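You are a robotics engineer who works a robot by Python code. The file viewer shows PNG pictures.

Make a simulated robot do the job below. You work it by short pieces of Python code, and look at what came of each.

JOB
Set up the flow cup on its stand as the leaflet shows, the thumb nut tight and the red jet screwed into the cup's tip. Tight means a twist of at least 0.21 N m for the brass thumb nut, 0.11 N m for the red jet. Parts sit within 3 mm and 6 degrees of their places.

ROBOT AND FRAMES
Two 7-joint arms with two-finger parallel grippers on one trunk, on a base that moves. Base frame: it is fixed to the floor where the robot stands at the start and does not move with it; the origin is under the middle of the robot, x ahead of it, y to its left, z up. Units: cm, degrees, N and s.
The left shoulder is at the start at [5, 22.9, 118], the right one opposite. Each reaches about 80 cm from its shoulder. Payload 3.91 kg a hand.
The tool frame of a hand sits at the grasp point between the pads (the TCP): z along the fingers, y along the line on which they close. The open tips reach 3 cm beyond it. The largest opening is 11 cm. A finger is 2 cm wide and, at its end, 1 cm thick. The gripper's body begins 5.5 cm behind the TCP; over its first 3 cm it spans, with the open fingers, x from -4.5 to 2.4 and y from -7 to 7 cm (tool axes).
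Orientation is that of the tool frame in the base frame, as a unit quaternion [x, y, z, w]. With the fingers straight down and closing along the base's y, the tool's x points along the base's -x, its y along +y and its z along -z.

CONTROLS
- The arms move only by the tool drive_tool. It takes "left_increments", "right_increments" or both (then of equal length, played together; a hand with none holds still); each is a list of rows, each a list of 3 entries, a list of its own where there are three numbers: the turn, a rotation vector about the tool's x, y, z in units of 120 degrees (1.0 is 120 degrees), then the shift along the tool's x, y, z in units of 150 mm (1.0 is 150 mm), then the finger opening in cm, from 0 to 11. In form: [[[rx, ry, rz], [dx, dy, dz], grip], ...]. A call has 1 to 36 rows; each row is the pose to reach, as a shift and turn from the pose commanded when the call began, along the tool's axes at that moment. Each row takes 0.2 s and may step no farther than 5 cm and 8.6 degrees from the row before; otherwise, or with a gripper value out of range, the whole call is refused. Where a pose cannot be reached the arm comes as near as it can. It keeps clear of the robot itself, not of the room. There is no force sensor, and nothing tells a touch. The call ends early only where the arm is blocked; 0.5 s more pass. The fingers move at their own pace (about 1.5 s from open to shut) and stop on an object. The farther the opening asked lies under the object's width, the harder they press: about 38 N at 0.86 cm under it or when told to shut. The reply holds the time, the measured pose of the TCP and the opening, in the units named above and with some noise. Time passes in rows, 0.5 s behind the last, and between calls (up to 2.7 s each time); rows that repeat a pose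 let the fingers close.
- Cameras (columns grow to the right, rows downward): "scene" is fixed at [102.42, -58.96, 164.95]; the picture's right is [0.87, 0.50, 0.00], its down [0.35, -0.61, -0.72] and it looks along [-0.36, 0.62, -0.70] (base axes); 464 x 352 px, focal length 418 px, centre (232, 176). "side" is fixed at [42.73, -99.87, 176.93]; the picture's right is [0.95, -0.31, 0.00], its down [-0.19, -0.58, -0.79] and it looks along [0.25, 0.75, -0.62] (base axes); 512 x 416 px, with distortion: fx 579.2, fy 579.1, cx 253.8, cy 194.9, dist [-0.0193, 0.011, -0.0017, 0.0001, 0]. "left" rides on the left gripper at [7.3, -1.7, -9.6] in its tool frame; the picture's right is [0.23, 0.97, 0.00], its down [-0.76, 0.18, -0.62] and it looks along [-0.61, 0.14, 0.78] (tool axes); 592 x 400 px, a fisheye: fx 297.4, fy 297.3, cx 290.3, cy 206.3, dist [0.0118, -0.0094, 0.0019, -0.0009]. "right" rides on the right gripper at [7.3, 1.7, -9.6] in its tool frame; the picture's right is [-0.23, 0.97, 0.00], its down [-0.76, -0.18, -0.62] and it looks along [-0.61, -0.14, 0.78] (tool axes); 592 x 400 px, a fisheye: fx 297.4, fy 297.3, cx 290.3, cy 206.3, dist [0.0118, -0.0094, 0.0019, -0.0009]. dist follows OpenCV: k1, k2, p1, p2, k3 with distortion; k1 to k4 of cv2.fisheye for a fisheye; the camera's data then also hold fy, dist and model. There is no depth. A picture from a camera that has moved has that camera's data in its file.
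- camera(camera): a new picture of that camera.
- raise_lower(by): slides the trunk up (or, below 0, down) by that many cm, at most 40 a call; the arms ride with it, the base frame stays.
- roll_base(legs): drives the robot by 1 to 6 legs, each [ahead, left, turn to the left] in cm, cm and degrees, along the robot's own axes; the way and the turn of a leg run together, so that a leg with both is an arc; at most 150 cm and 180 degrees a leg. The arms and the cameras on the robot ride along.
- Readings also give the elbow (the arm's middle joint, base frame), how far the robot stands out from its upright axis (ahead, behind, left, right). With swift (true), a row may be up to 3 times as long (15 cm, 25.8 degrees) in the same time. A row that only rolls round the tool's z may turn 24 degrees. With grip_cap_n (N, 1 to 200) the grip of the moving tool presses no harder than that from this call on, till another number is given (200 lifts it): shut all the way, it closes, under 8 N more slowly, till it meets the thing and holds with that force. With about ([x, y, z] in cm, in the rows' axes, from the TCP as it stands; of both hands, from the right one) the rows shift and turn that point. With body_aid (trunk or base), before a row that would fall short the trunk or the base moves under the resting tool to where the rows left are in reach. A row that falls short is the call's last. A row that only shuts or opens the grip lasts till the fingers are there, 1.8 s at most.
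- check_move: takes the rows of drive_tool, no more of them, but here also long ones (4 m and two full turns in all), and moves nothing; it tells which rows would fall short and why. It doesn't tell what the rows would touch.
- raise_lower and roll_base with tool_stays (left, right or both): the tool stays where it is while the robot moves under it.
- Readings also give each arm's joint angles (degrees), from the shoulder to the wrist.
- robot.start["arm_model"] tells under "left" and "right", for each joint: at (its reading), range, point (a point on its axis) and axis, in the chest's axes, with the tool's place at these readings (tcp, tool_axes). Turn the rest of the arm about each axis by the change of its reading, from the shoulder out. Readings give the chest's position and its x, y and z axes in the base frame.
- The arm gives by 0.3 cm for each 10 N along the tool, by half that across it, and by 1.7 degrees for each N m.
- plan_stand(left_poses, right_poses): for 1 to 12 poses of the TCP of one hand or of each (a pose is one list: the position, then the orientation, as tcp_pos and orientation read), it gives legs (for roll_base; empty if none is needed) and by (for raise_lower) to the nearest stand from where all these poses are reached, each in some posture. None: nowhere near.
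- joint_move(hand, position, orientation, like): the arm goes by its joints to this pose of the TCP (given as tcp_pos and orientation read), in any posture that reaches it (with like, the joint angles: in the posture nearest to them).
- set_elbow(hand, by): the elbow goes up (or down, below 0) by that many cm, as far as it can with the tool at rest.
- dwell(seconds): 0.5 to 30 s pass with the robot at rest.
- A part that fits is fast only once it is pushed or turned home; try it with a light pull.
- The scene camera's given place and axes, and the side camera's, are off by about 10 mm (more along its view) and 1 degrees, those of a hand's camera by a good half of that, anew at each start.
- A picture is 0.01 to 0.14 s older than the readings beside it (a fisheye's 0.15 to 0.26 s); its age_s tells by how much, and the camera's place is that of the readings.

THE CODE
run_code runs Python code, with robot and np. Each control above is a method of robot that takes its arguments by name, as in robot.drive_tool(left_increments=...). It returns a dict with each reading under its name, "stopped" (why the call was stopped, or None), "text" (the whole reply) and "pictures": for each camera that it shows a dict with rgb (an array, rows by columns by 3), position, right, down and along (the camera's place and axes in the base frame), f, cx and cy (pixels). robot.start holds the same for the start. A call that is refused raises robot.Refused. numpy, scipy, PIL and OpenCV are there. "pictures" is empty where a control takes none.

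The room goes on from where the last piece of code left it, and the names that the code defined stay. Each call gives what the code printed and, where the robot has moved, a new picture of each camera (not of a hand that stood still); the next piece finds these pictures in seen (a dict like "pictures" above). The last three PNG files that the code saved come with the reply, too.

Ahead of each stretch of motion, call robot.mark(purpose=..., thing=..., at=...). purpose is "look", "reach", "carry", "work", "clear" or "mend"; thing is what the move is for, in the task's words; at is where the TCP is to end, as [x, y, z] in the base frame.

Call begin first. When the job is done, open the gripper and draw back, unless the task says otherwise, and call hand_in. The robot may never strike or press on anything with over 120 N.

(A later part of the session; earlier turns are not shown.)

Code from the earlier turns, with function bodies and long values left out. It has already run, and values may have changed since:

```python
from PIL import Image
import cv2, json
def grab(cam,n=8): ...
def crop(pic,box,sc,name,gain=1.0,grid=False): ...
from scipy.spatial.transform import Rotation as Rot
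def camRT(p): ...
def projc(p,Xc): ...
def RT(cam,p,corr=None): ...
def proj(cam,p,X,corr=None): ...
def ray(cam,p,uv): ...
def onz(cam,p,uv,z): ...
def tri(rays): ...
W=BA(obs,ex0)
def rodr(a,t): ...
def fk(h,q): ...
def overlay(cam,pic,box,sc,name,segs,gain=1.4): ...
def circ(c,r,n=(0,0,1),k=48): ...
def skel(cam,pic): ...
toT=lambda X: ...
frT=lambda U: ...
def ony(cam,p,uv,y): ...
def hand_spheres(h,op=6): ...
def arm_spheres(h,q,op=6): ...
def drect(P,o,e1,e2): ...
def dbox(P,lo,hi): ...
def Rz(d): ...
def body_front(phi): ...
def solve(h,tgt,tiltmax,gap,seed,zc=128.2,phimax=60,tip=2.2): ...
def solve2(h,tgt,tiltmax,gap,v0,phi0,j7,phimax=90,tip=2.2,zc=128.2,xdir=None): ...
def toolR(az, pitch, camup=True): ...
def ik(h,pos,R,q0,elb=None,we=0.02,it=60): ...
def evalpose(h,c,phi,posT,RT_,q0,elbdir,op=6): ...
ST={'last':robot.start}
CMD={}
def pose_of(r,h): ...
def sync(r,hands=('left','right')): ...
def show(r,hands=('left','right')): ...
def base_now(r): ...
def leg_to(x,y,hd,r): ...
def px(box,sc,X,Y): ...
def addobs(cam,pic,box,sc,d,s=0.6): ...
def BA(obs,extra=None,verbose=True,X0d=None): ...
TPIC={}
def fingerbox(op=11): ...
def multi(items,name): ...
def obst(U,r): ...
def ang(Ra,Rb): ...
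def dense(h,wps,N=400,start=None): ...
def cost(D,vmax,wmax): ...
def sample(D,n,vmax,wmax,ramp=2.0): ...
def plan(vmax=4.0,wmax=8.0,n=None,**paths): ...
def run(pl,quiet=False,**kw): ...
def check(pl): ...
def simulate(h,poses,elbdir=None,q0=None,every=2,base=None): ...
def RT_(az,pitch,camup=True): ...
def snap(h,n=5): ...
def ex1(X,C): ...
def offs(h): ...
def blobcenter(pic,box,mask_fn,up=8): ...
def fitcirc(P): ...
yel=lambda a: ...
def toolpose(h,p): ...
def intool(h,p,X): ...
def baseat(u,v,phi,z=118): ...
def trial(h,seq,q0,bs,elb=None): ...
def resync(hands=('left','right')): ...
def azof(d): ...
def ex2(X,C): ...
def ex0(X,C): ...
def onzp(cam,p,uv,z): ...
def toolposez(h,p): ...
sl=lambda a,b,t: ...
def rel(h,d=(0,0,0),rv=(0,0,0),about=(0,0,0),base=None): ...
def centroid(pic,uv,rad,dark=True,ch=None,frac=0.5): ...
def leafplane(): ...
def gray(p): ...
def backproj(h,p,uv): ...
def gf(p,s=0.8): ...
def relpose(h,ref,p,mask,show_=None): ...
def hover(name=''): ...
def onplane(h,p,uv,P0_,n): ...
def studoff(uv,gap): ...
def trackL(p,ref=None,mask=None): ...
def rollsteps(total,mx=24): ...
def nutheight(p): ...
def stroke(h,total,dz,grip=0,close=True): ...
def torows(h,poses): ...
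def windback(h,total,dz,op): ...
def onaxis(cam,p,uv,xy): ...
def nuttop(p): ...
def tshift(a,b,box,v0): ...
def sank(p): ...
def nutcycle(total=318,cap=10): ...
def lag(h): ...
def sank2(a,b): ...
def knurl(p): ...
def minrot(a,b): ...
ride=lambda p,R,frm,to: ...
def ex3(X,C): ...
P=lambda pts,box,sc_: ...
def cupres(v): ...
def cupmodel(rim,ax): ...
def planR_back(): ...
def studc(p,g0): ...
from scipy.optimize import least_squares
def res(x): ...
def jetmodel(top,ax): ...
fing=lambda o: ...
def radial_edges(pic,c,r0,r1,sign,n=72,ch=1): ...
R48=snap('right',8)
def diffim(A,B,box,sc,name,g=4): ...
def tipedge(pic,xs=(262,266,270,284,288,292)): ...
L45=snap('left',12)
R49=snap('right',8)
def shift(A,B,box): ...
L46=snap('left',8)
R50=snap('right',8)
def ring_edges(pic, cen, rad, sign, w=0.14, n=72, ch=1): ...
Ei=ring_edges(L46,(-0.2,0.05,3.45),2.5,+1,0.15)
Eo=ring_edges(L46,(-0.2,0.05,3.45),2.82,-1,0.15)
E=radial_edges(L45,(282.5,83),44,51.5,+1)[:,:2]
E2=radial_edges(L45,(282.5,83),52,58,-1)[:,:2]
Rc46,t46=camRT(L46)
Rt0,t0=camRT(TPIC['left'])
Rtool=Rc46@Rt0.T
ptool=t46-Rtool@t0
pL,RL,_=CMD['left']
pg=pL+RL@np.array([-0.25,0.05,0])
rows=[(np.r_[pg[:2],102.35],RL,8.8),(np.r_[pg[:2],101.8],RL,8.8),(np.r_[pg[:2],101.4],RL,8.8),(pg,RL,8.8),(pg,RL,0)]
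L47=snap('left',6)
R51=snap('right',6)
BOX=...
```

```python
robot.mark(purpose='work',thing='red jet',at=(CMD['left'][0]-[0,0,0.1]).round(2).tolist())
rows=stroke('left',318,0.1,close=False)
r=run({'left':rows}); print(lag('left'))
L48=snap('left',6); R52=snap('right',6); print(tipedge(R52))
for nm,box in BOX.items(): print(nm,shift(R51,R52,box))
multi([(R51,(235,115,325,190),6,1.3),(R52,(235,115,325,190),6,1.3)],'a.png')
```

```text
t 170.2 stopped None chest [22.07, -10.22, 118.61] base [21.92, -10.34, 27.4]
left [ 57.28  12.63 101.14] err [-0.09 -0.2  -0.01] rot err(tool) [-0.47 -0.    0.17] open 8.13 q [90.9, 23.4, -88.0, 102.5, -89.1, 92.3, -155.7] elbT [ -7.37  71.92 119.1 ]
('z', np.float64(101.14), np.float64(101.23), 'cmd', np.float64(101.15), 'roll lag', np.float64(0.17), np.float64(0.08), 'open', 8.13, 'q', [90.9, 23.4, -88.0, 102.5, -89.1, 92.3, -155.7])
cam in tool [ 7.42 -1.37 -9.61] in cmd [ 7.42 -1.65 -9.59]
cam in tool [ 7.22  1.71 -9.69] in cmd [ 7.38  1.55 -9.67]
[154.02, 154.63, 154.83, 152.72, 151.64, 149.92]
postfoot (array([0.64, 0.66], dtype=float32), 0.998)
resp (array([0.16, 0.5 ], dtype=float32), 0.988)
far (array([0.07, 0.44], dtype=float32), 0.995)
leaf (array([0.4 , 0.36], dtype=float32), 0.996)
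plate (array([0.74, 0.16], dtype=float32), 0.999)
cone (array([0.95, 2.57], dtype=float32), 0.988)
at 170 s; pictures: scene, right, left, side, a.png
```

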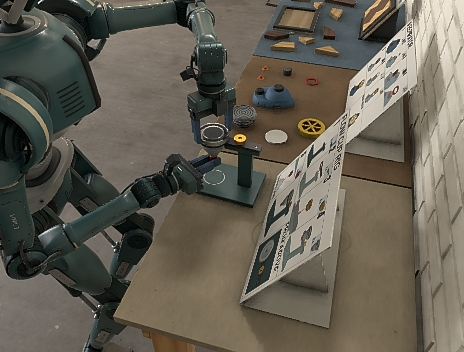

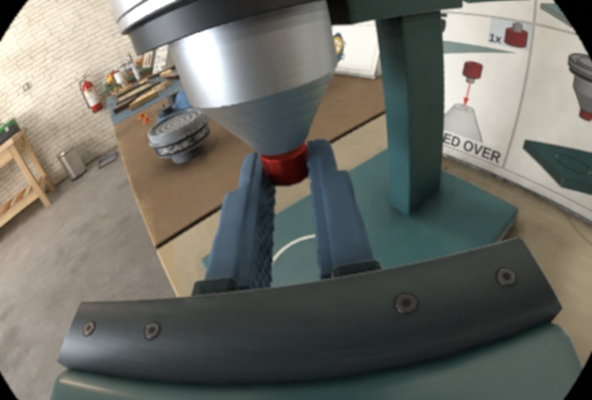

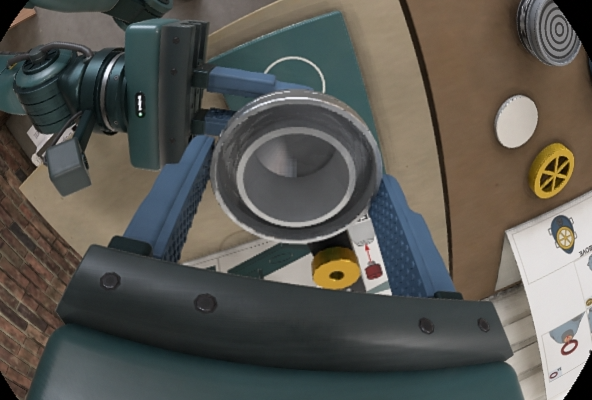

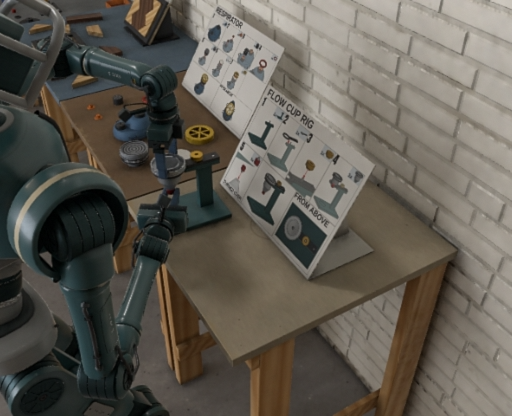

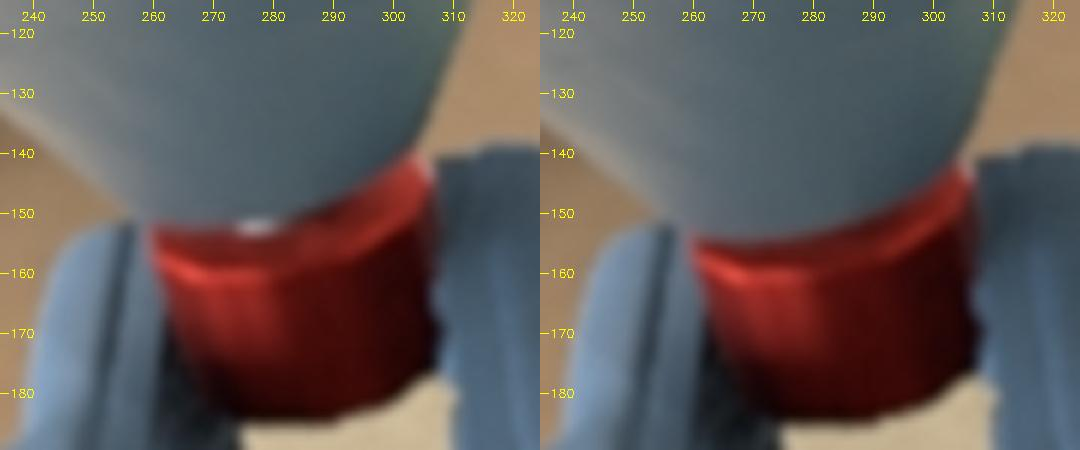

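```python
def cupfit(pic,c0=(0,0,2.1)):
    c=np.array(c0,float)
    for it in range(3):
        w=0.16 if it==0 else 0.12
        Ei=ring_edges(pic,c,2.5,+1,w); Eo=ring_edges(pic,c,2.82,-1,w)
        def f(x):
            a=np.array([onz('left',TPIC['left'],u,x[2]) for u in Ei]); b=np.array([onz('left',TPIC['left'],u,x[2]) for u in Eo])
            return np.r_[np.linalg.norm(a[:,:2]-x[:2],axis=1)-2.5-x[3],np.linalg.norm(b[:,:2]-x[:2],axis=1)-2.82+x[3]]
        s=least_squares(f,np.r_[c,0],loss='soft_l1',f_scale=0.02); c=s.x[:3]
    return s.x.round(3),len(Ei),len(Eo),np.std(s.fun).round(3)
print(cupfit(L46,(-0.2,0.05,3.45))); print(cupfit(L47,(0,0,2.05))); print(cupfit(L48,(-0.15,0,2.0)))
multi([(L47,(190,70,400,260),3,1.2),(L48,(190,70,400,260),3,1.2)],'a.png')
```

```text
(array([-0.2 ,  0.08,  3.42,  0.  ]), 72, 72, np.float64(0.015))
(array([0.09, 0.03, 2.11, 0.  ]), 71, 72, np.float64(0.017))
(array([-0.01,  0.03,  2.04,  0.  ]), 72, 72, np.float64(0.013))
at 170 s; pictures: a.png
```

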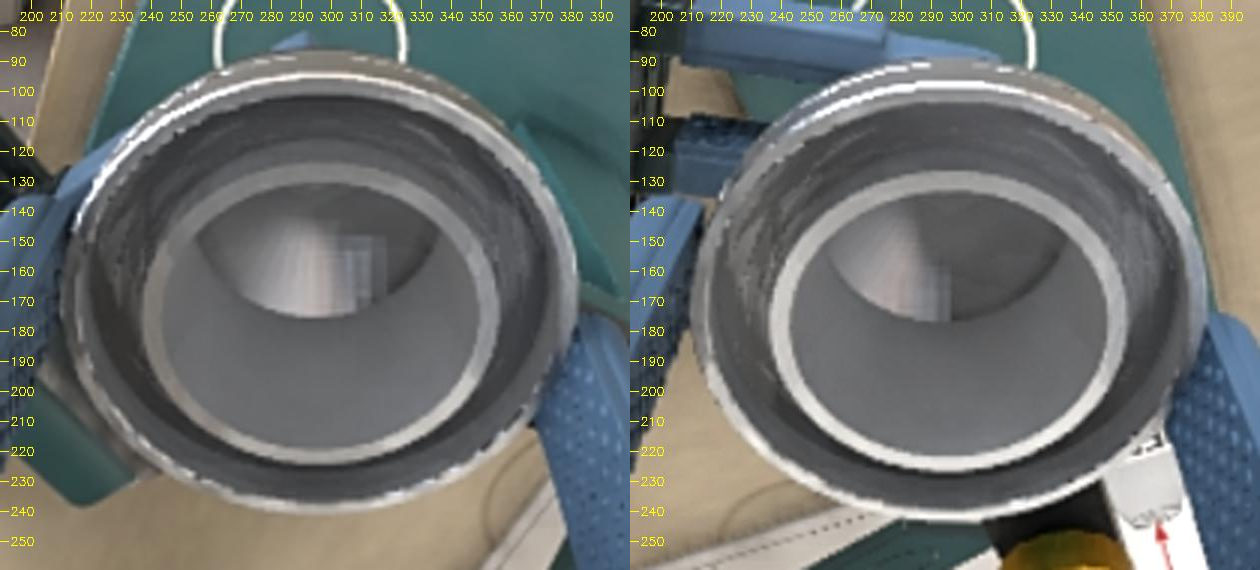

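```python
def wind(total,op=8.8,dp=(0,0,0)):
    p,R,g=CMD['left']; st=rollsteps(total); dp=np.array(dp,float)
    return [(p,R,op)]+[(p+dp*a/total,R@Rot.from_euler('z',-a,degrees=True).as_matrix(),op) for a in st]
def turn(total,rise):
    p,R,g=CMD['left']; pr,Rr,_=CMD['right']; st=rollsteps(total)
    return {'left':[(p,R@Rot.from_euler('z',a,degrees=True).as_matrix(),0) for a in st],'right':[(pr+[0,0,rise*a/total],Rr,0) for a in st]}
def check(prevR):
    Ln=snap('left',5); Rn=snap('right',6); print('tip',tipedge(Rn))
    print({nm:shift(prevR,Rn,box)[0].tolist() for nm,box in BOX.items()})
    return Ln,Rn
robot.mark(purpose='work',thing='red jet',at=CMD['left'][0].round(2).tolist())
rows=wind(318,dp=(-0.02,0.05,0)); rows.append((rows[-1][0],rows[-1][1],0))
r=run({'left':rows},grip_cap_n=7); print(lag('left'))
L49,R53=check(R52); print(cupfit(L49))
```

```text
t 174.9 stopped None chest [22.06, -10.52, 118.4] base [21.92, -10.35, 27.4]
left [ 57.33  12.64 101.17] err [-0.02 -0.24  0.02] rot err(tool) [ 0.03 -0.16  0.01] open 8.08 q [96.0, 23.5, -93.8, 102.3, -84.8, 87.4, 161.6] elbT [ -7.57  71.81 121.  ]
('z', np.float64(101.17), np.float64(101.35), 'cmd', np.float64(101.15), 'roll lag', np.float64(0.01), np.float64(-0.06), 'open', 8.08, 'q', [96.0, 23.5, -93.8, 102.3, -84.8, 87.4, 161.6])
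cam in tool [ 7.51 -1.59 -9.69] in cmd [ 7.32 -1.69 -9.69]
cam in tool [ 7.37  1.73 -9.68] in cmd [ 7.52  1.59 -9.62]
tip [153.92, 154.56, 154.65, 152.75, 151.54, 149.72]
{'postfoot': [-0.2199999988079071, -0.38999998569488525], 'resp': [-0.10999999940395355, -0.7900000214576721], 'far': [-0.12999999523162842, -1.0499999523162842], 'leaf': [-0.11999999731779099, -0.3799999952316284], 'plate': [0.1599999964237213, -0.3799999952316284], 'cone': [-0.18000000715255737, -0.10000000149011612]}
(array([0.07, 0.04, 2.1 , 0.01]), 71, 71, np.float64(0.017))
at 175 s; pictures: scene, right, left, side
```

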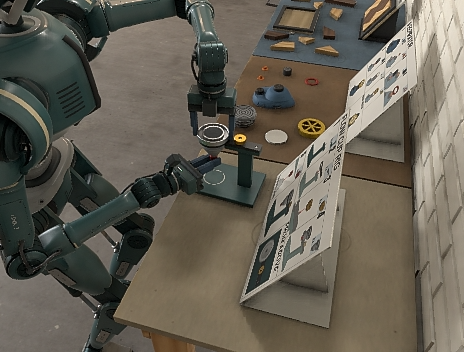

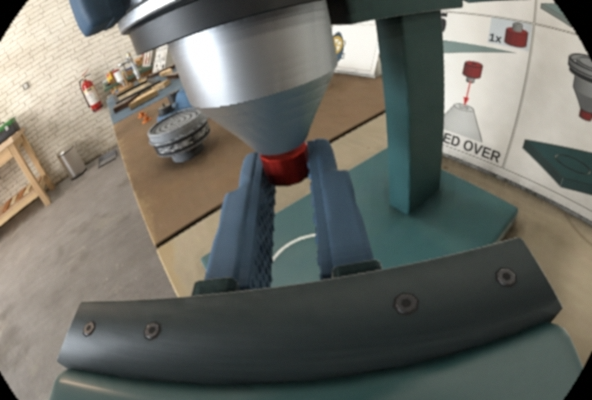

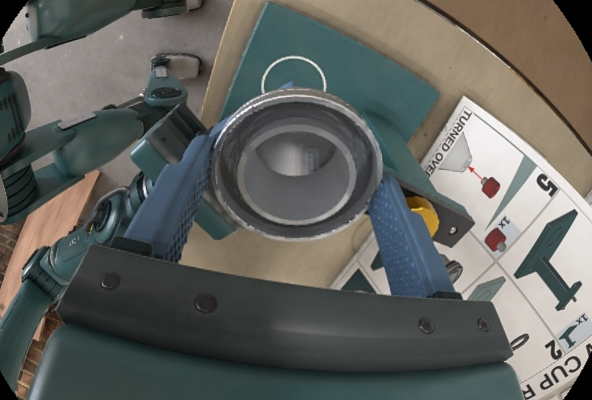

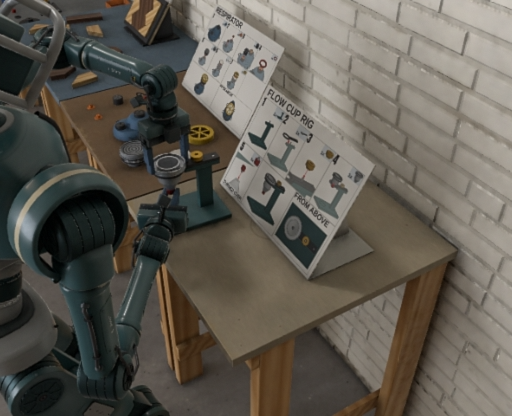

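```python
robot.mark(purpose='work',thing='red jet',at=CMD['left'][0].round(2).tolist())
r=run(turn(318,0.09)); print(lag('left'))
L50,R54=check(R53); print(cupfit(L50))
multi([(R52,(235,115,325,190),6,1.3),(R54,(235,115,325,190),6,1.3)],'a.png')
```

```text
t 178.3 stopped None chest [22.12, -10.39, 118.17] base [21.92, -10.35, 27.4]
left [ 57.28  12.64 101.14] err [-0.07 -0.24 -0.01] rot err(tool) [-0.11  0.03 -0.08] open 8.0 q [91.3, 23.5, -87.9, 102.3, -88.3, 92.4, -155.8] elbT [ -7.32  72.08 118.92]
right [56.63 11.01 90.24] err [-0.1  -0.1   0.19] rot err(tool) [-0.   -0.11 -0.02] open 1.76 q [-8.9, 9.2, -35.0, 111.6, -154.8, 9.8, -22.6] elbT [-23.2    5.54  87.47]
('z', np.float64(101.14), np.float64(101.24), 'cmd', np.float64(101.15), 'roll lag', np.float64(-0.08), np.float64(-0.08), 'open', 8.0, 'q', [91.3, 23.5, -87.9, 102.3, -88.3, 92.4, -155.8])
cam in tool [ 7.4  -1.51 -9.62] in cmd [ 7.34 -1.79 -9.61]
cam in tool [ 7.21  1.62 -9.58] in cmd [ 7.42  1.56 -9.7 ]
tip [155.2, 155.93, 156.46, 154.81, 153.7, 152.1]
{'postfoot': [0.3700000047683716, 0.6600000262260437], 'resp': [0.9599999785423279, 1.2599999904632568], 'far': [0.4399999976158142, 1.25], 'leaf': [0.11999999731779099, 0.7400000095367432], 'plate': [0.4399999976158142, 2.4000000953674316], 'cone': [1.3600000143051147, 1.4600000381469727]}
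(array([-0.04,  0.04,  2.08,  0.  ]), 72, 72, np.float64(0.013))
at 178 s; pictures: scene, right, left, side, a.png
```

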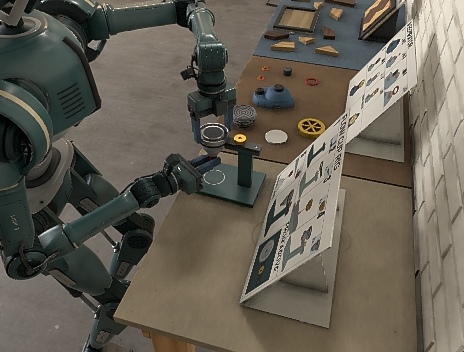

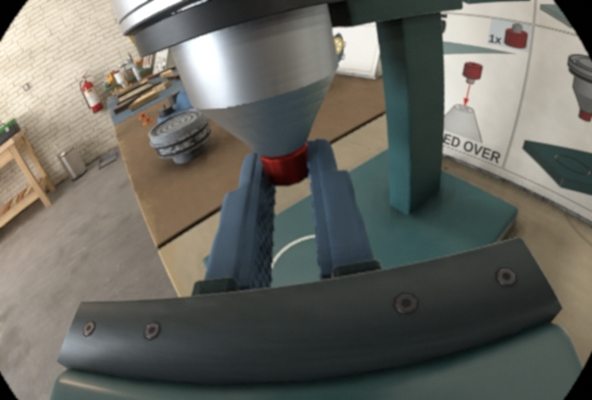

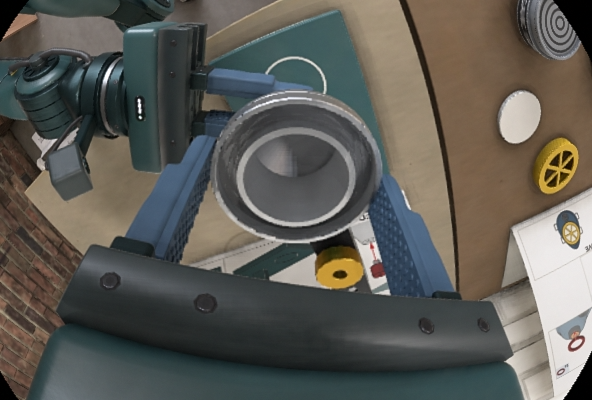

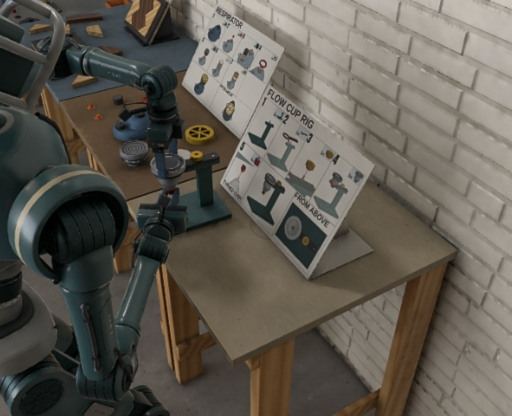

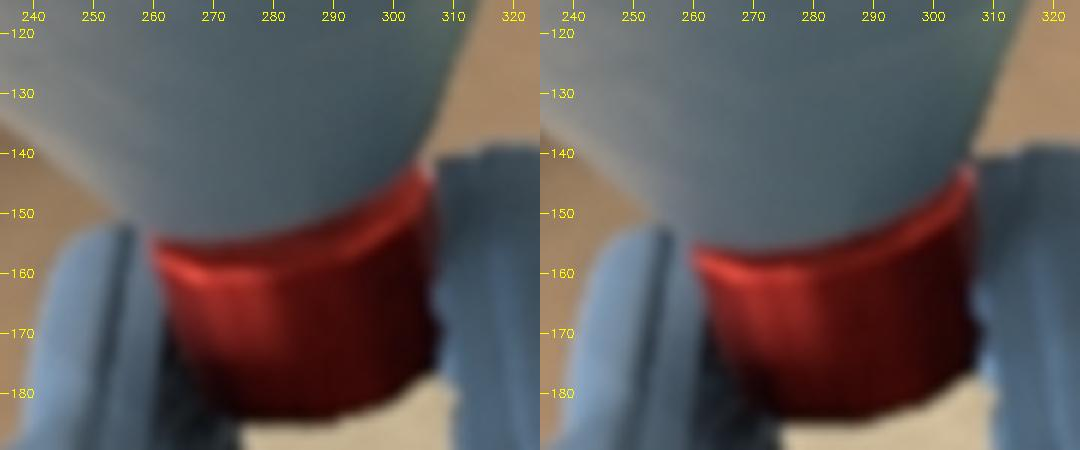

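```python
def cycle(total=318,rise=0.09,back=318):
    robot.mark(purpose='work',thing='red jet',at=CMD['left'][0].round(2).tolist())
    rows=wind(back); rows.append((rows[-1][0],rows[-1][1],0))
    r=run({'left':rows},quiet=True)
    if r['stopped'] or not 7.8<r['left_opening']<8.4: print('CHECK',r['text']); return r
    r=run(turn(total,rise)); print(lag('left')); return r
r=cycle()
L51,R55=check(R54); print(cupfit(L51))
multi([(R54,(235,115,325,190),6,1.3),(R55,(235,115,325,190),6,1.3)],'a.png')
```

```text
t 187.9 stopped None chest [22.07, -10.46, 118.33] base [21.92, -10.35, 27.4]
left [ 57.28  12.68 101.27] err [-0.07 -0.2   0.12] rot err(tool) [-0.11  0.03  0.17] open 8.0 q [91.1, 23.3, -87.8, 102.1, -88.6, 92.6, -156.0] elbT [ -7.37  72.03 119.  ]
right [56.53 10.97 90.31] err [-0.2  -0.14  0.17] rot err(tool) [-0.29 -0.29  0.  ] open 1.76 q [-9.2, 9.0, -34.8, 111.6, -153.5, 10.0, -24.1] elbT [-23.51   5.82  87.33]
('z', np.float64(101.27), np.float64(101.36), 'cmd', np.float64(101.15), 'roll lag', np.float64(0.17), np.float64(0.08), 'open', 8.0, 'q', [91.1, 23.3, -87.8, 102.1, -88.6, 92.6, -156.0])
cam in tool [ 7.23 -1.55 -9.61] in cmd [ 7.2  -1.76 -9.73]
cam in tool [ 7.28  1.8  -9.61] in cmd [ 7.5   1.62 -9.79]
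tip [155.9, 156.8, 157.81, 156.76, 155.22, 153.76]
{'postfoot': [-0.7400000095367432, -0.3499999940395355], 'resp': [-0.15000000596046448, -0.10000000149011612], 'far': [-0.3400000035762787, -0.5799999833106995], 'leaf': [-0.8899999856948853, 0.009999999776482582], 'plate': [-0.38999998569488525, 1.590000033378601], 'cone': [0.5199999809265137, 2.109999895095825]}
(array([0.07, 0.04, 2.17, 0.  ]), 72, 72, np.float64(0.016))
at 188 s; pictures: scene, right, side, a.png
```

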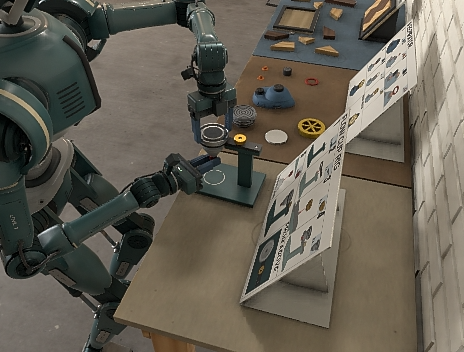

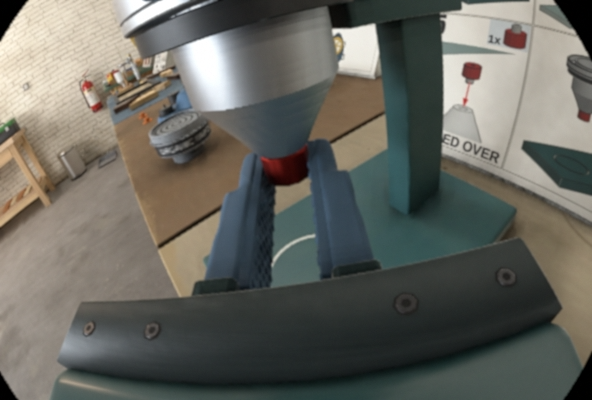

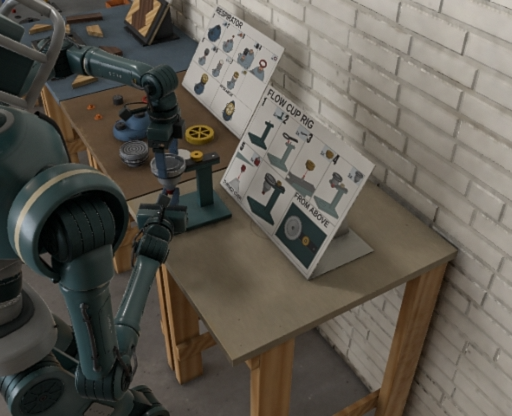

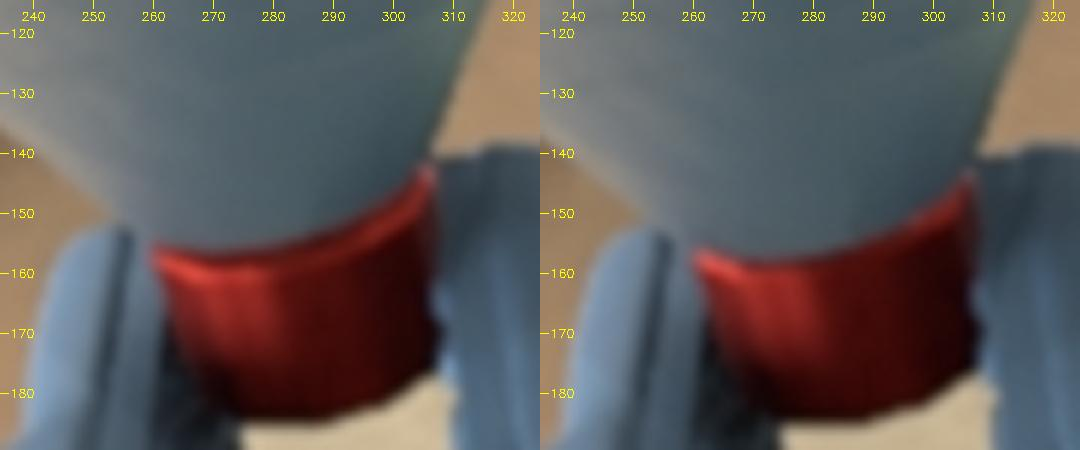

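```python
r=cycle()
L52,R56=check(R55); print(cupfit(L52))
multi([(R55,(235,115,325,190),6,1.3),(R56,(235,115,325,190),6,1.3)],'a.png')
```

```text
t 196.6 stopped None chest [22.16, -10.39, 118.33] base [21.92, -10.35, 27.4]
left [ 57.27  12.78 101.13] err [-0.08 -0.1  -0.02] rot err(tool) [0.03 0.11 0.17] open 7.97 q [90.9, 23.5, -87.8, 102.2, -88.6, 92.4, -156.2] elbT [ -7.17  72.17 118.75]
right [56.61 11.09 90.55] err [-0.12 -0.02  0.32] rot err(tool) [-0.    0.02 -0.11] open 1.76 q [-8.9, 9.2, -35.0, 111.8, -155.1, 10.0, -22.3] elbT [-23.13   5.35  87.52]
('z', np.float64(101.13), np.float64(101.23), 'cmd', np.float64(101.15), 'roll lag', np.float64(0.17), np.float64(0.05), 'open', 7.97, 'q', [90.9, 23.5, -87.8, 102.2, -88.6, 92.4, -156.2])
cam in tool [ 7.29 -1.57 -9.62] in cmd [ 7.3  -1.68 -9.61]
cam in tool [ 7.02  1.65 -9.65] in cmd [ 7.34  1.54 -9.72]
tip [158.74, 158.46, 158.64, 158.32, 157.54, 156.59]
{'postfoot': [0.4699999988079071, 3.4200000762939453], 'resp': [0.8999999761581421, 2.3299999237060547], 'far': [0.46000000834465027, 0.9900000095367432], 'leaf': [0.38999998569488525, 3.1700000762939453], 'plate': [1.340000033378601, 5.230000019073486], 'cone': [1.0800000429153442, 2.0899999141693115]}
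(array([-0.03,  0.04,  1.93,  0.  ]), 72, 72, np.float64(0.015))
at 197 s; pictures: scene, right, side, a.png
```

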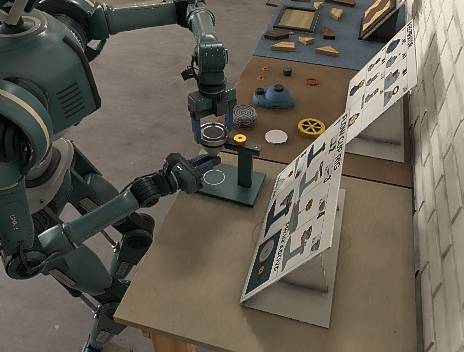

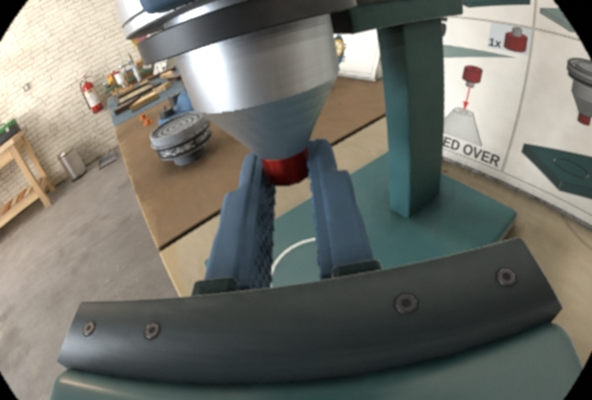

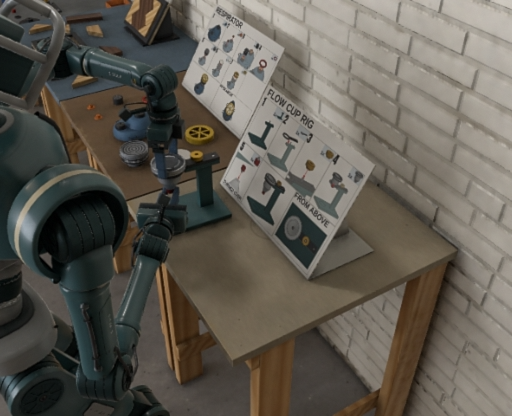

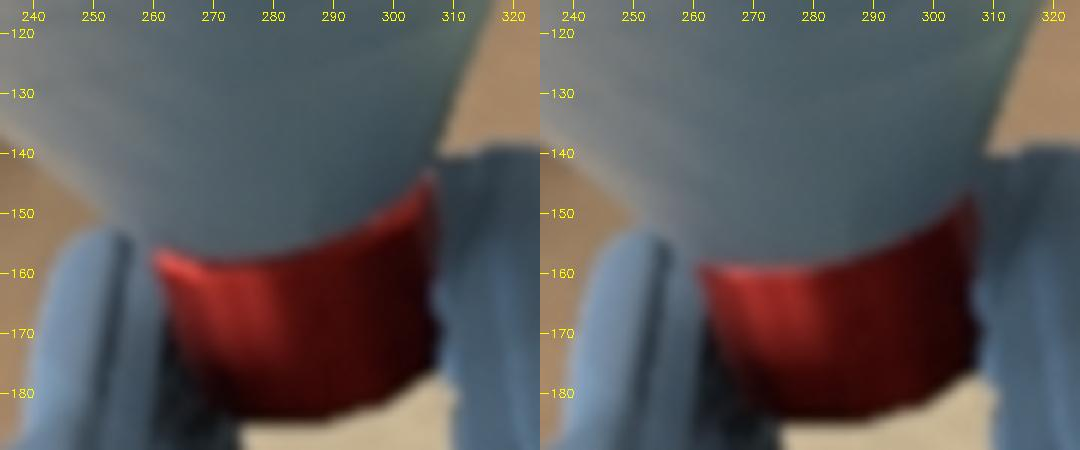

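```python
r=cycle(total=140,rise=-0.03)
L53,R57=check(R56); print(cupfit(L53))
multi([(R56,(235,115,325,190),6,1.3),(R57,(235,115,325,190),6,1.3)],'a.png')
```

```text
t 203.7 stopped None chest [21.98, -10.41, 118.63] base [21.92, -10.35, 27.4]
left [ 57.33  12.92 101.22] err [-0.02  0.04  0.07] rot err(tool) [ 0.05 -0.25  0.29] open 8.15 q [92.5, 23.7, -90.1, 102.3, -87.5, 90.6, 21.5] elbT [ -7.34  71.88 119.78]
right [56.64 11.08 90.51] err [-0.09 -0.03  0.31] rot err(tool) [-0.   -0.11 -0.02] open 1.76 q [-8.5, 9.6, -35.4, 111.2, -156.2, 9.4, -20.8] elbT [-23.11   5.68  88.09]
('z', np.float64(101.22), np.float64(101.3), 'cmd', np.float64(101.15), 'roll lag', np.float64(0.29), np.float64(0.4), 'open', 8.15, 'q', [92.5, 23.7, -90.1, 102.3, -87.5, 90.6, 21.5])
cam in tool [ 7.14 -1.68 -9.6 ] in cmd [ 7.15 -1.66 -9.64]
cam in tool [ 7.12  1.62 -9.63] in cmd [ 7.45  1.54 -9.68]
tip [160.67, 160.08, 160.19, 160.06, 159.03, 157.96]
{'postfoot': [-0.3100000023841858, 0.3499999940395355], 'resp': [-0.6100000143051147, 0.14000000059604645], 'far': [-0.3799999952316284, -0.3400000035762787], 'leaf': [-0.23000000417232513, -0.029999999329447746], 'plate': [-0.33000001311302185, 0.23000000417232513], 'cone': [0.44999998807907104, 2.390000104904175]}
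(array([0.11, 0.04, 1.96, 0.  ]), 72, 72, np.float64(0.013))
at 204 s; pictures: scene, right, left, side, a.png
```

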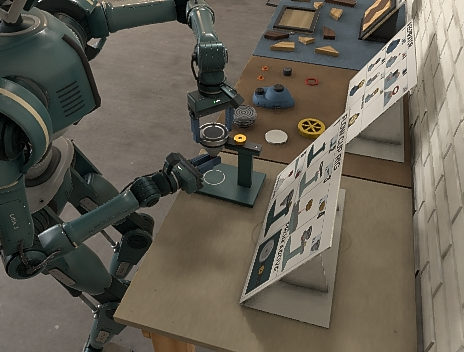

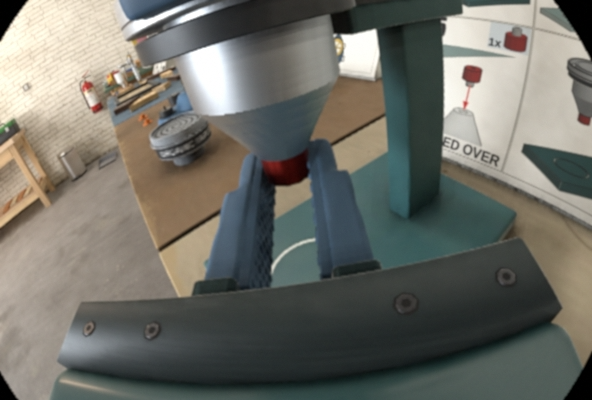

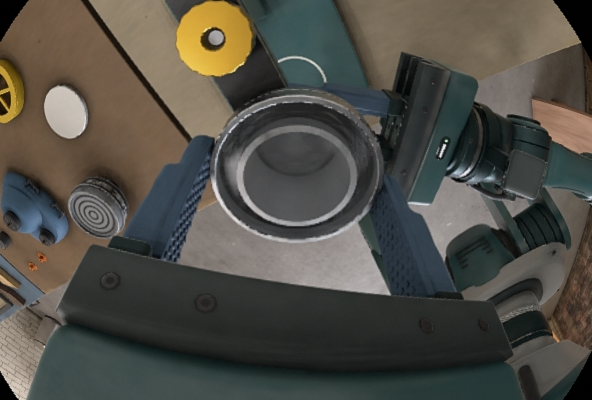

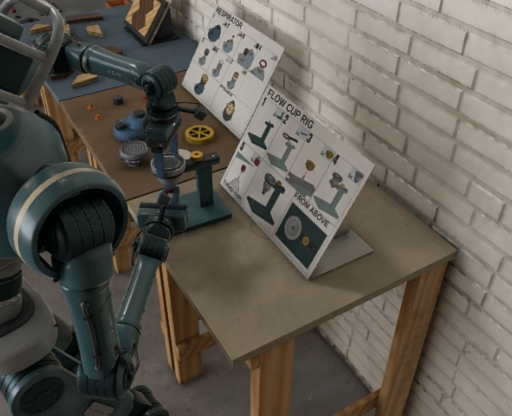

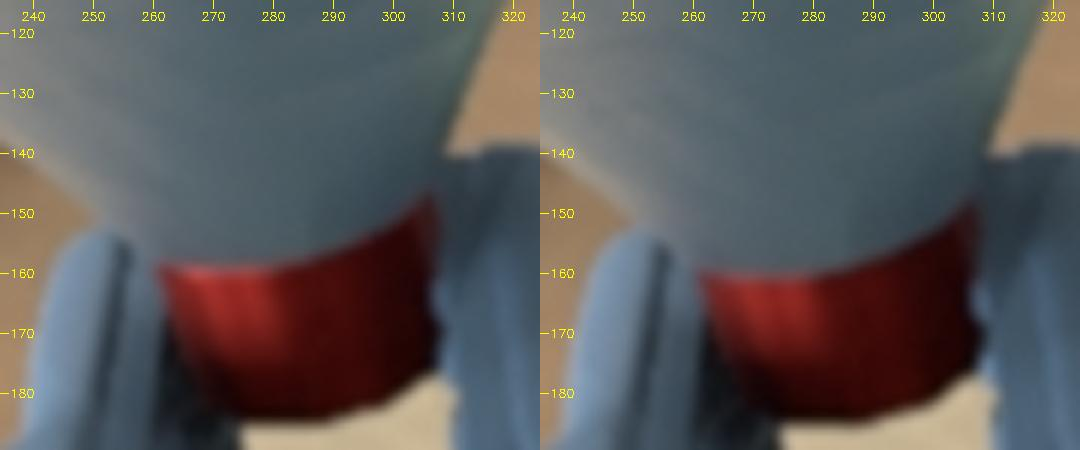

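```python
robot.mark(purpose='work',thing='red jet',at=CMD['left'][0].round(2).tolist())
r=run({'left':turn(80,0)['left']}); print(lag('left'))
L54,R58=check(R57); print(cupfit(L54))
multi([(R57,(235,115,325,190),6,1.3),(R58,(235,115,325,190),6,1.3)],'a.png')
```

```text
t 205.2 stopped None chest [21.98, -10.47, 118.35] base [21.92, -10.34, 27.4]
left [ 57.34  12.75 101.45] err [-0.01 -0.13  0.3 ] rot err(tool) [-0.07  0.09 -0.82] open 8.12 q [92.6, 23.6, -89.6, 102.3, -87.3, 90.8, -57.3] elbT [ -7.19  72.01 119.71]
('z', np.float64(101.45), np.float64(101.3), 'cmd', np.float64(101.15), 'roll lag', np.float64(-0.82), np.float64(-0.7), 'open', 8.12, 'q', [92.6, 23.6, -89.6, 102.3, -87.3, 90.8, -57.3])
cam in tool [ 7.16 -1.51 -9.36] in cmd [ 7.26 -1.66 -9.67]
cam in tool [ 7.33  1.72 -9.59] in cmd [ 7.71  1.54 -9.62]
tip [161.89, 161.44, 161.35, 161.06, 160.36, 159.43]
{'postfoot': [-1.5299999713897705, 0.009999999776482582], 'resp': [-2.3399999141693115, 1.2100000381469727], 'far': [-3.109999895095825, 1.3899999856948853], 'leaf': [-2.180000066757202, -0.029999999329447746], 'plate': [-1.6699999570846558, 1.159999966621399], 'cone': [-1.7300000190734863, -0.09000000357627869]}
(array([ 0.23, -0.06,  1.62, -0.01]), 44, 54, np.float64(0.044))
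at 205 s; pictures: scene, right, left, side, a.png
```

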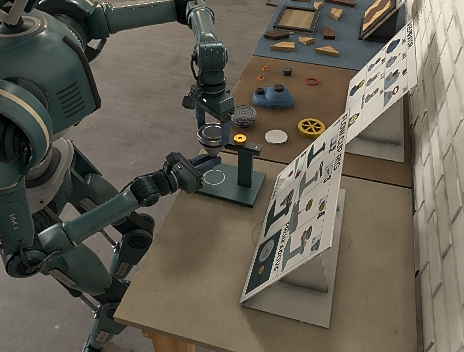

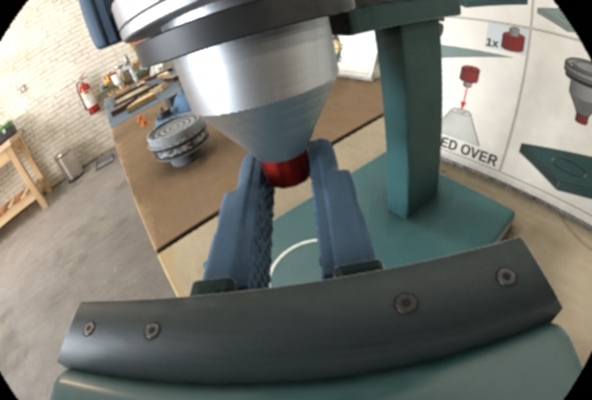

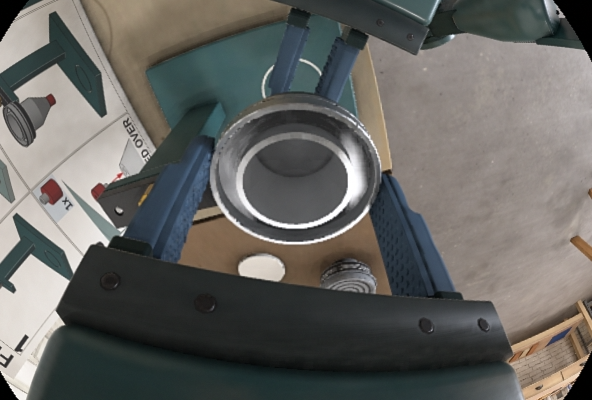

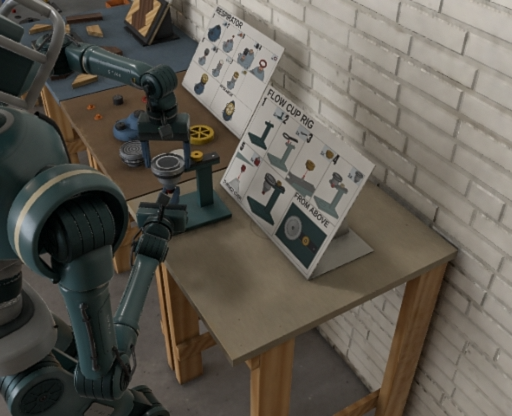

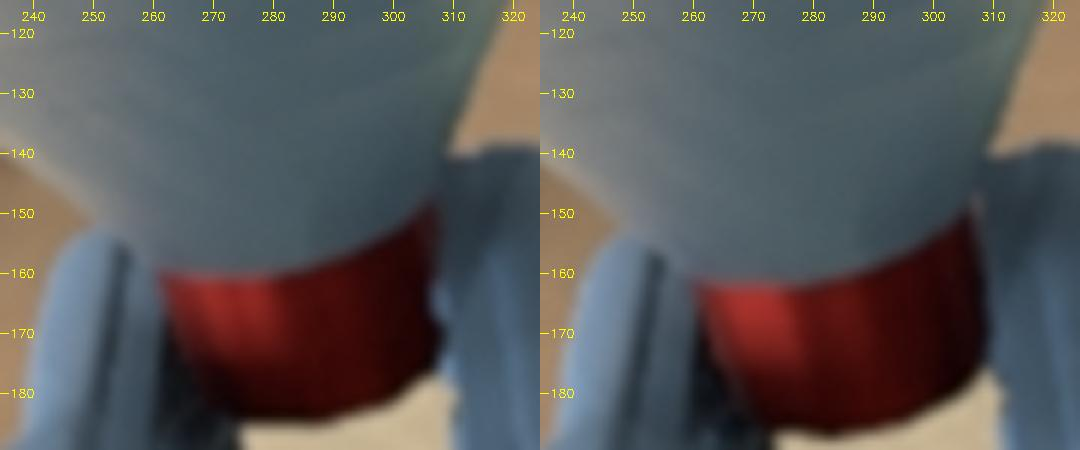

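```python
print(ST['last']['right_opening'], ST['last']['left_opening'], ST['last']['right_orientation'])
for nm,(A,B) in dict(a=(R48,R58),b=(R49,R58)).items():
    print({k:shift(A,B,box)[0].round(1).tolist() for k,box in BOX.items()})
multi([(R48,(100,0,260,120),4,1.3),(R58,(100,0,260,120),4,1.3)],'a.png')
multi([(R57,(225,125,345,200),5,1.6),(R58,(225,125,345,200),5,1.6)],'b.png')
```

```text
1.83 8.12 [0.59, 0.392, 0.589, -0.389]
{'postfoot': [-1.899999976158142, 6.0], 'resp': [-1.100000023841858, 5.400000095367432], 'far': [-3.700000047683716, 1.899999976158142], 'leaf': [-3.4000000953674316, 5.400000095367432], 'plate': [0.5, 15.0], 'cone': [3.4000000953674316, 11.399999618530273]}
{'postfoot': [-1.2000000476837158, 6.199999809265137], 'resp': [-0.5, 5.800000190734863], 'far': [-2.799999952316284, 2.799999952316284], 'leaf': [-2.5999999046325684, 5.5], 'plate': [0.800000011920929, 13.899999618530273], 'cone': [3.299999952316284, 10.5]}
at 205 s; pictures: a.png, b.png
```

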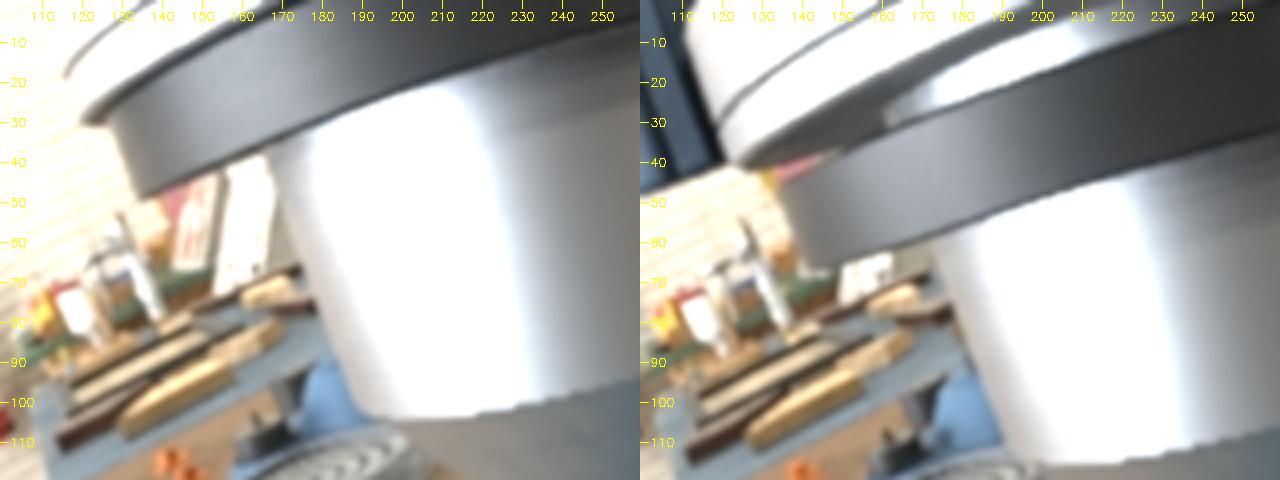

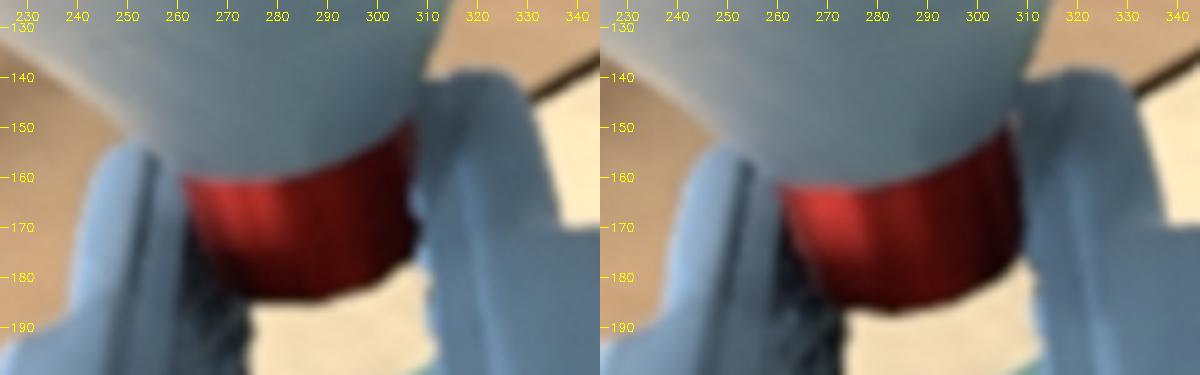

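```python
pL,RL,_=CMD['left']; pR,RR,_=CMD['right']
pLe=pL+np.array([-3.0,3.0,9.0])
robot.mark(purpose='clear',thing='flow cup',at=pLe.round(2).tolist())
r=run({'left':[(pL,RL,8.8)]},quiet=True); print(r['left_opening'])
zs=[0.5,1.6,3.2,5.2,7.1,8.4,9.0]; fs=[0,0,0.08,0.35,0.68,0.92,1]; dn=[0.05,0.12,0.2,0.27,0.33,0.38,0.42]
rowsL=[(pL+np.array([-3*f,3*f,z]),RL,8.8) for z,f in zip(zs,fs)]
rowsR=[(pR-[0,0,d],RR,0) for d in dn]
print(robot.check_move(left_increments=torows('left',rowsL),right_increments=torows('right',rowsR))['text'][:300])
r=run({'left':rowsL,'right':rowsR})
L55,R59=check(R58)
multi([(R48,(100,0,260,120),4,1.3),(R59,(100,0,260,120),4,1.3)],'a.png')
multi([(R58,(225,125,345,200),5,1.6),(R59,(225,125,345,200),5,1.6)],'b.png')
```

```text
8.84
every row is in reach
t 207.8 stopped None chest [21.99, -10.47, 118.36] base [21.92, -10.34, 27.4]
left [ 54.19  15.79 110.28] err [-0.16 -0.09  0.13] rot err(tool) [0.09 0.07 0.26] open 8.84 q [100.6, 30.2, -82.3, 105.7, -77.4, 99.8, -59.8] elbT [-10.07  74.53 123.63]
right [56.56 11.05 90.28] err [-0.17 -0.06  0.5 ] rot err(tool) [-0.18  0.63  0.07] open 1.83 q [-8.3, 9.7, -35.6, 111.0, -155.9, 8.5, -20.9] elbT [-23.06   5.69  87.66]
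cam in tool [ 7.16 -1.76 -9.62] in cmd [ 7.3  -1.59 -9.76]
cam in tool [ 7.29  1.72 -9.49] in cmd [ 7.68  1.57 -9.69]
tip [161.98, 161.58, 161.5, 161.26, 160.74, 159.63]
{'postfoot': [2.5899999141693115, 0.4300000071525574], 'resp': [2.609999895095825, 0.10999999940395355], 'far': [4.300000190734863, 1.309999942779541], 'leaf': [3.2899999618530273, 0.3100000023841858], 'plate': [1.399999976158142, -4.199999809265137], 'cone': [0.1599999964237213, 0.6100000143051147]}
at 208 s; pictures: scene, right, left, side, a.png, b.png
```

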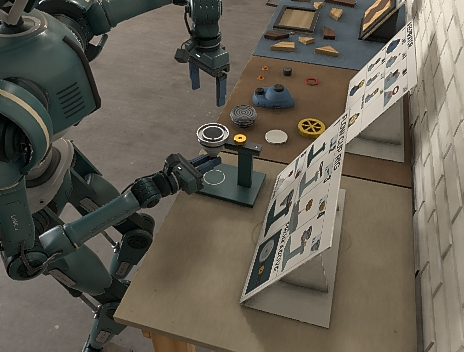

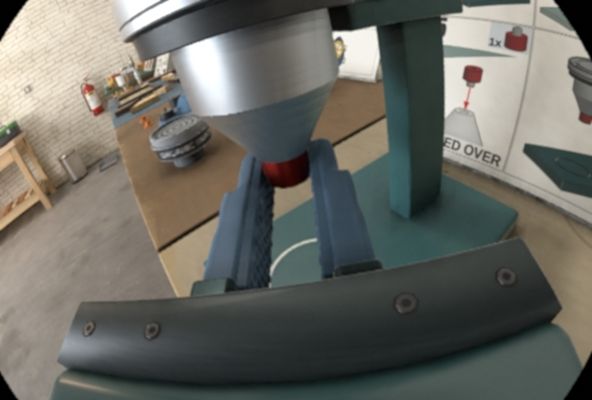

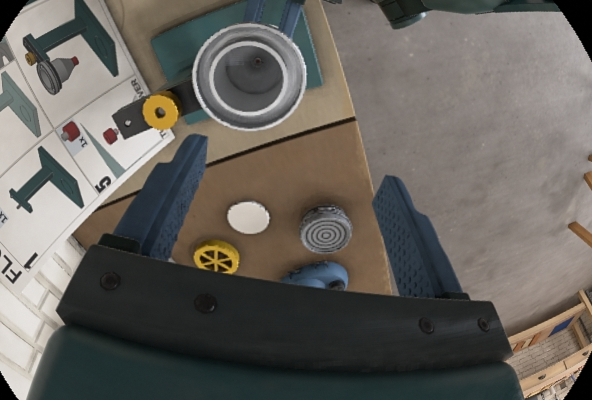

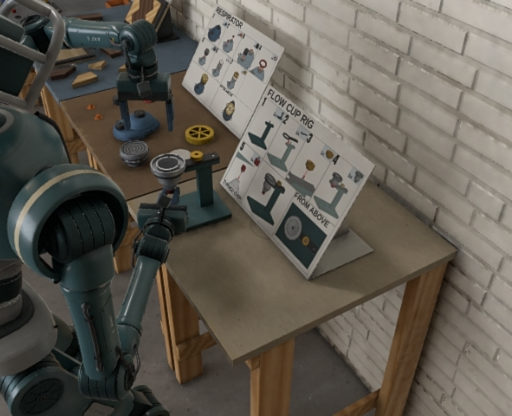

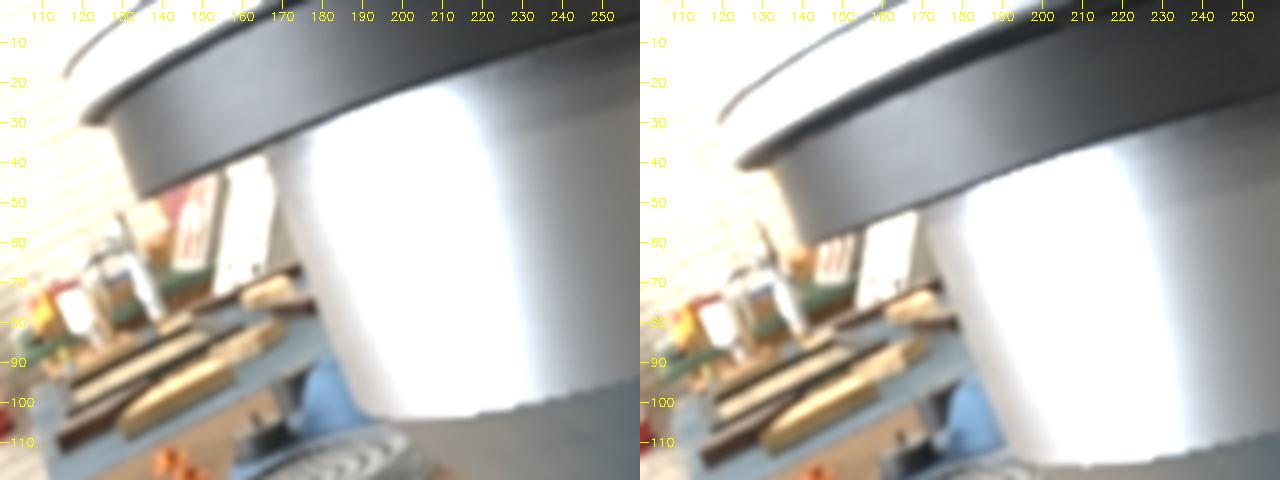

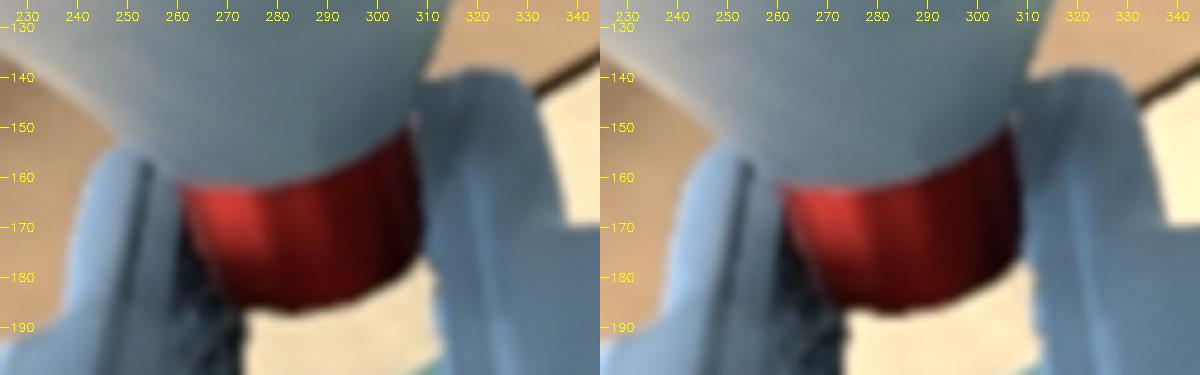

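```python
pR,RR,_=CMD['right']; dj=RR[:,2]
pRe=pR-dj*13+np.array([0,0,1.0])
robot.mark(purpose='clear',thing='red jet',at=pRe.round(2).tolist())
fs=[0.04,0.15,0.33,0.55,0.76,0.92,1]
rows=[(pR,RR,4.0)]+[(pR-dj*13*f+np.array([0,0,1.0*max(0,(f-0.33)/0.67)]),RR,4.0+1.0*f) for f in fs]
simulate('right',rows,every=2)
print(robot.check_move(right_increments=torows('right',rows))['text'][:300])
r=run({'right':rows})
R60=snap('right',8); L56=snap('left',8); S9=grab('side',8); C9=grab('scene',8)
crop(R60,(130,0,430,220),4,'a.png',1.2,50); crop(L56,(100,0,340,160),5,'b.png',1.2,50)
multi([(S9,(125,130,245,240),5,1.4),(C9,(175,105,285,215),5,1.4)],'c.png')
```

```text
0 [ 7. 44. 90.] [  -8.   10.  -36.  110. -156.    8.  -21.] 0.0 {'table': 4.1, 'stand': -0.1} [-23.   5.  88.]
2 [ 6. 43. 90.] [ -11.   13.  -35.  113. -155.    8.  -21.] 0.0 {'table': 4.1, 'stand': 1.0} [-24.   4.  88.]
4 [ 3. 39. 90.] [ -19.   20.  -34.  121. -155.    5.  -20.] 0.0 {'table': 4.4, 'stand': 4.5} [-26.  -1.  90.]
6 [-0. 35. 91.] [ -26.   27.  -31.  127. -154.    0.  -20.] 0.0 {'table': 7.1, 'stand': 6.9} [-29.  -5.  92.]
7 [-1. 34. 91.] [ -28.   28.  -31.  128. -154.   -1.  -19.] 0.0 {'table': 7.2, 'stand': 7.6} [-29.  -6.  93.]
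every row is in reach
t 211.1 stopped None chest [22.03, -10.48, 118.38] base [21.92, -10.35, 27.4]
right [51.68 -0.9  90.95] err [-0.1   0.01  0.17] rot err(tool) [-0.    0.11  0.02] open 5.02 q [-28.4, 28.3, -31.1, 128.3, -142.1, -0.7, -31.4] elbT [-29.35  -6.4   93.17]
cam in tool [ 7.07  1.73 -9.61] in cmd [ 7.22  1.64 -9.65]
cam in tool [ 7.23 -1.74 -9.59] in cmd [ 7.36 -1.65 -9.71]
at 211 s; pictures: scene, right, side, a.png, b.png, c.png
```

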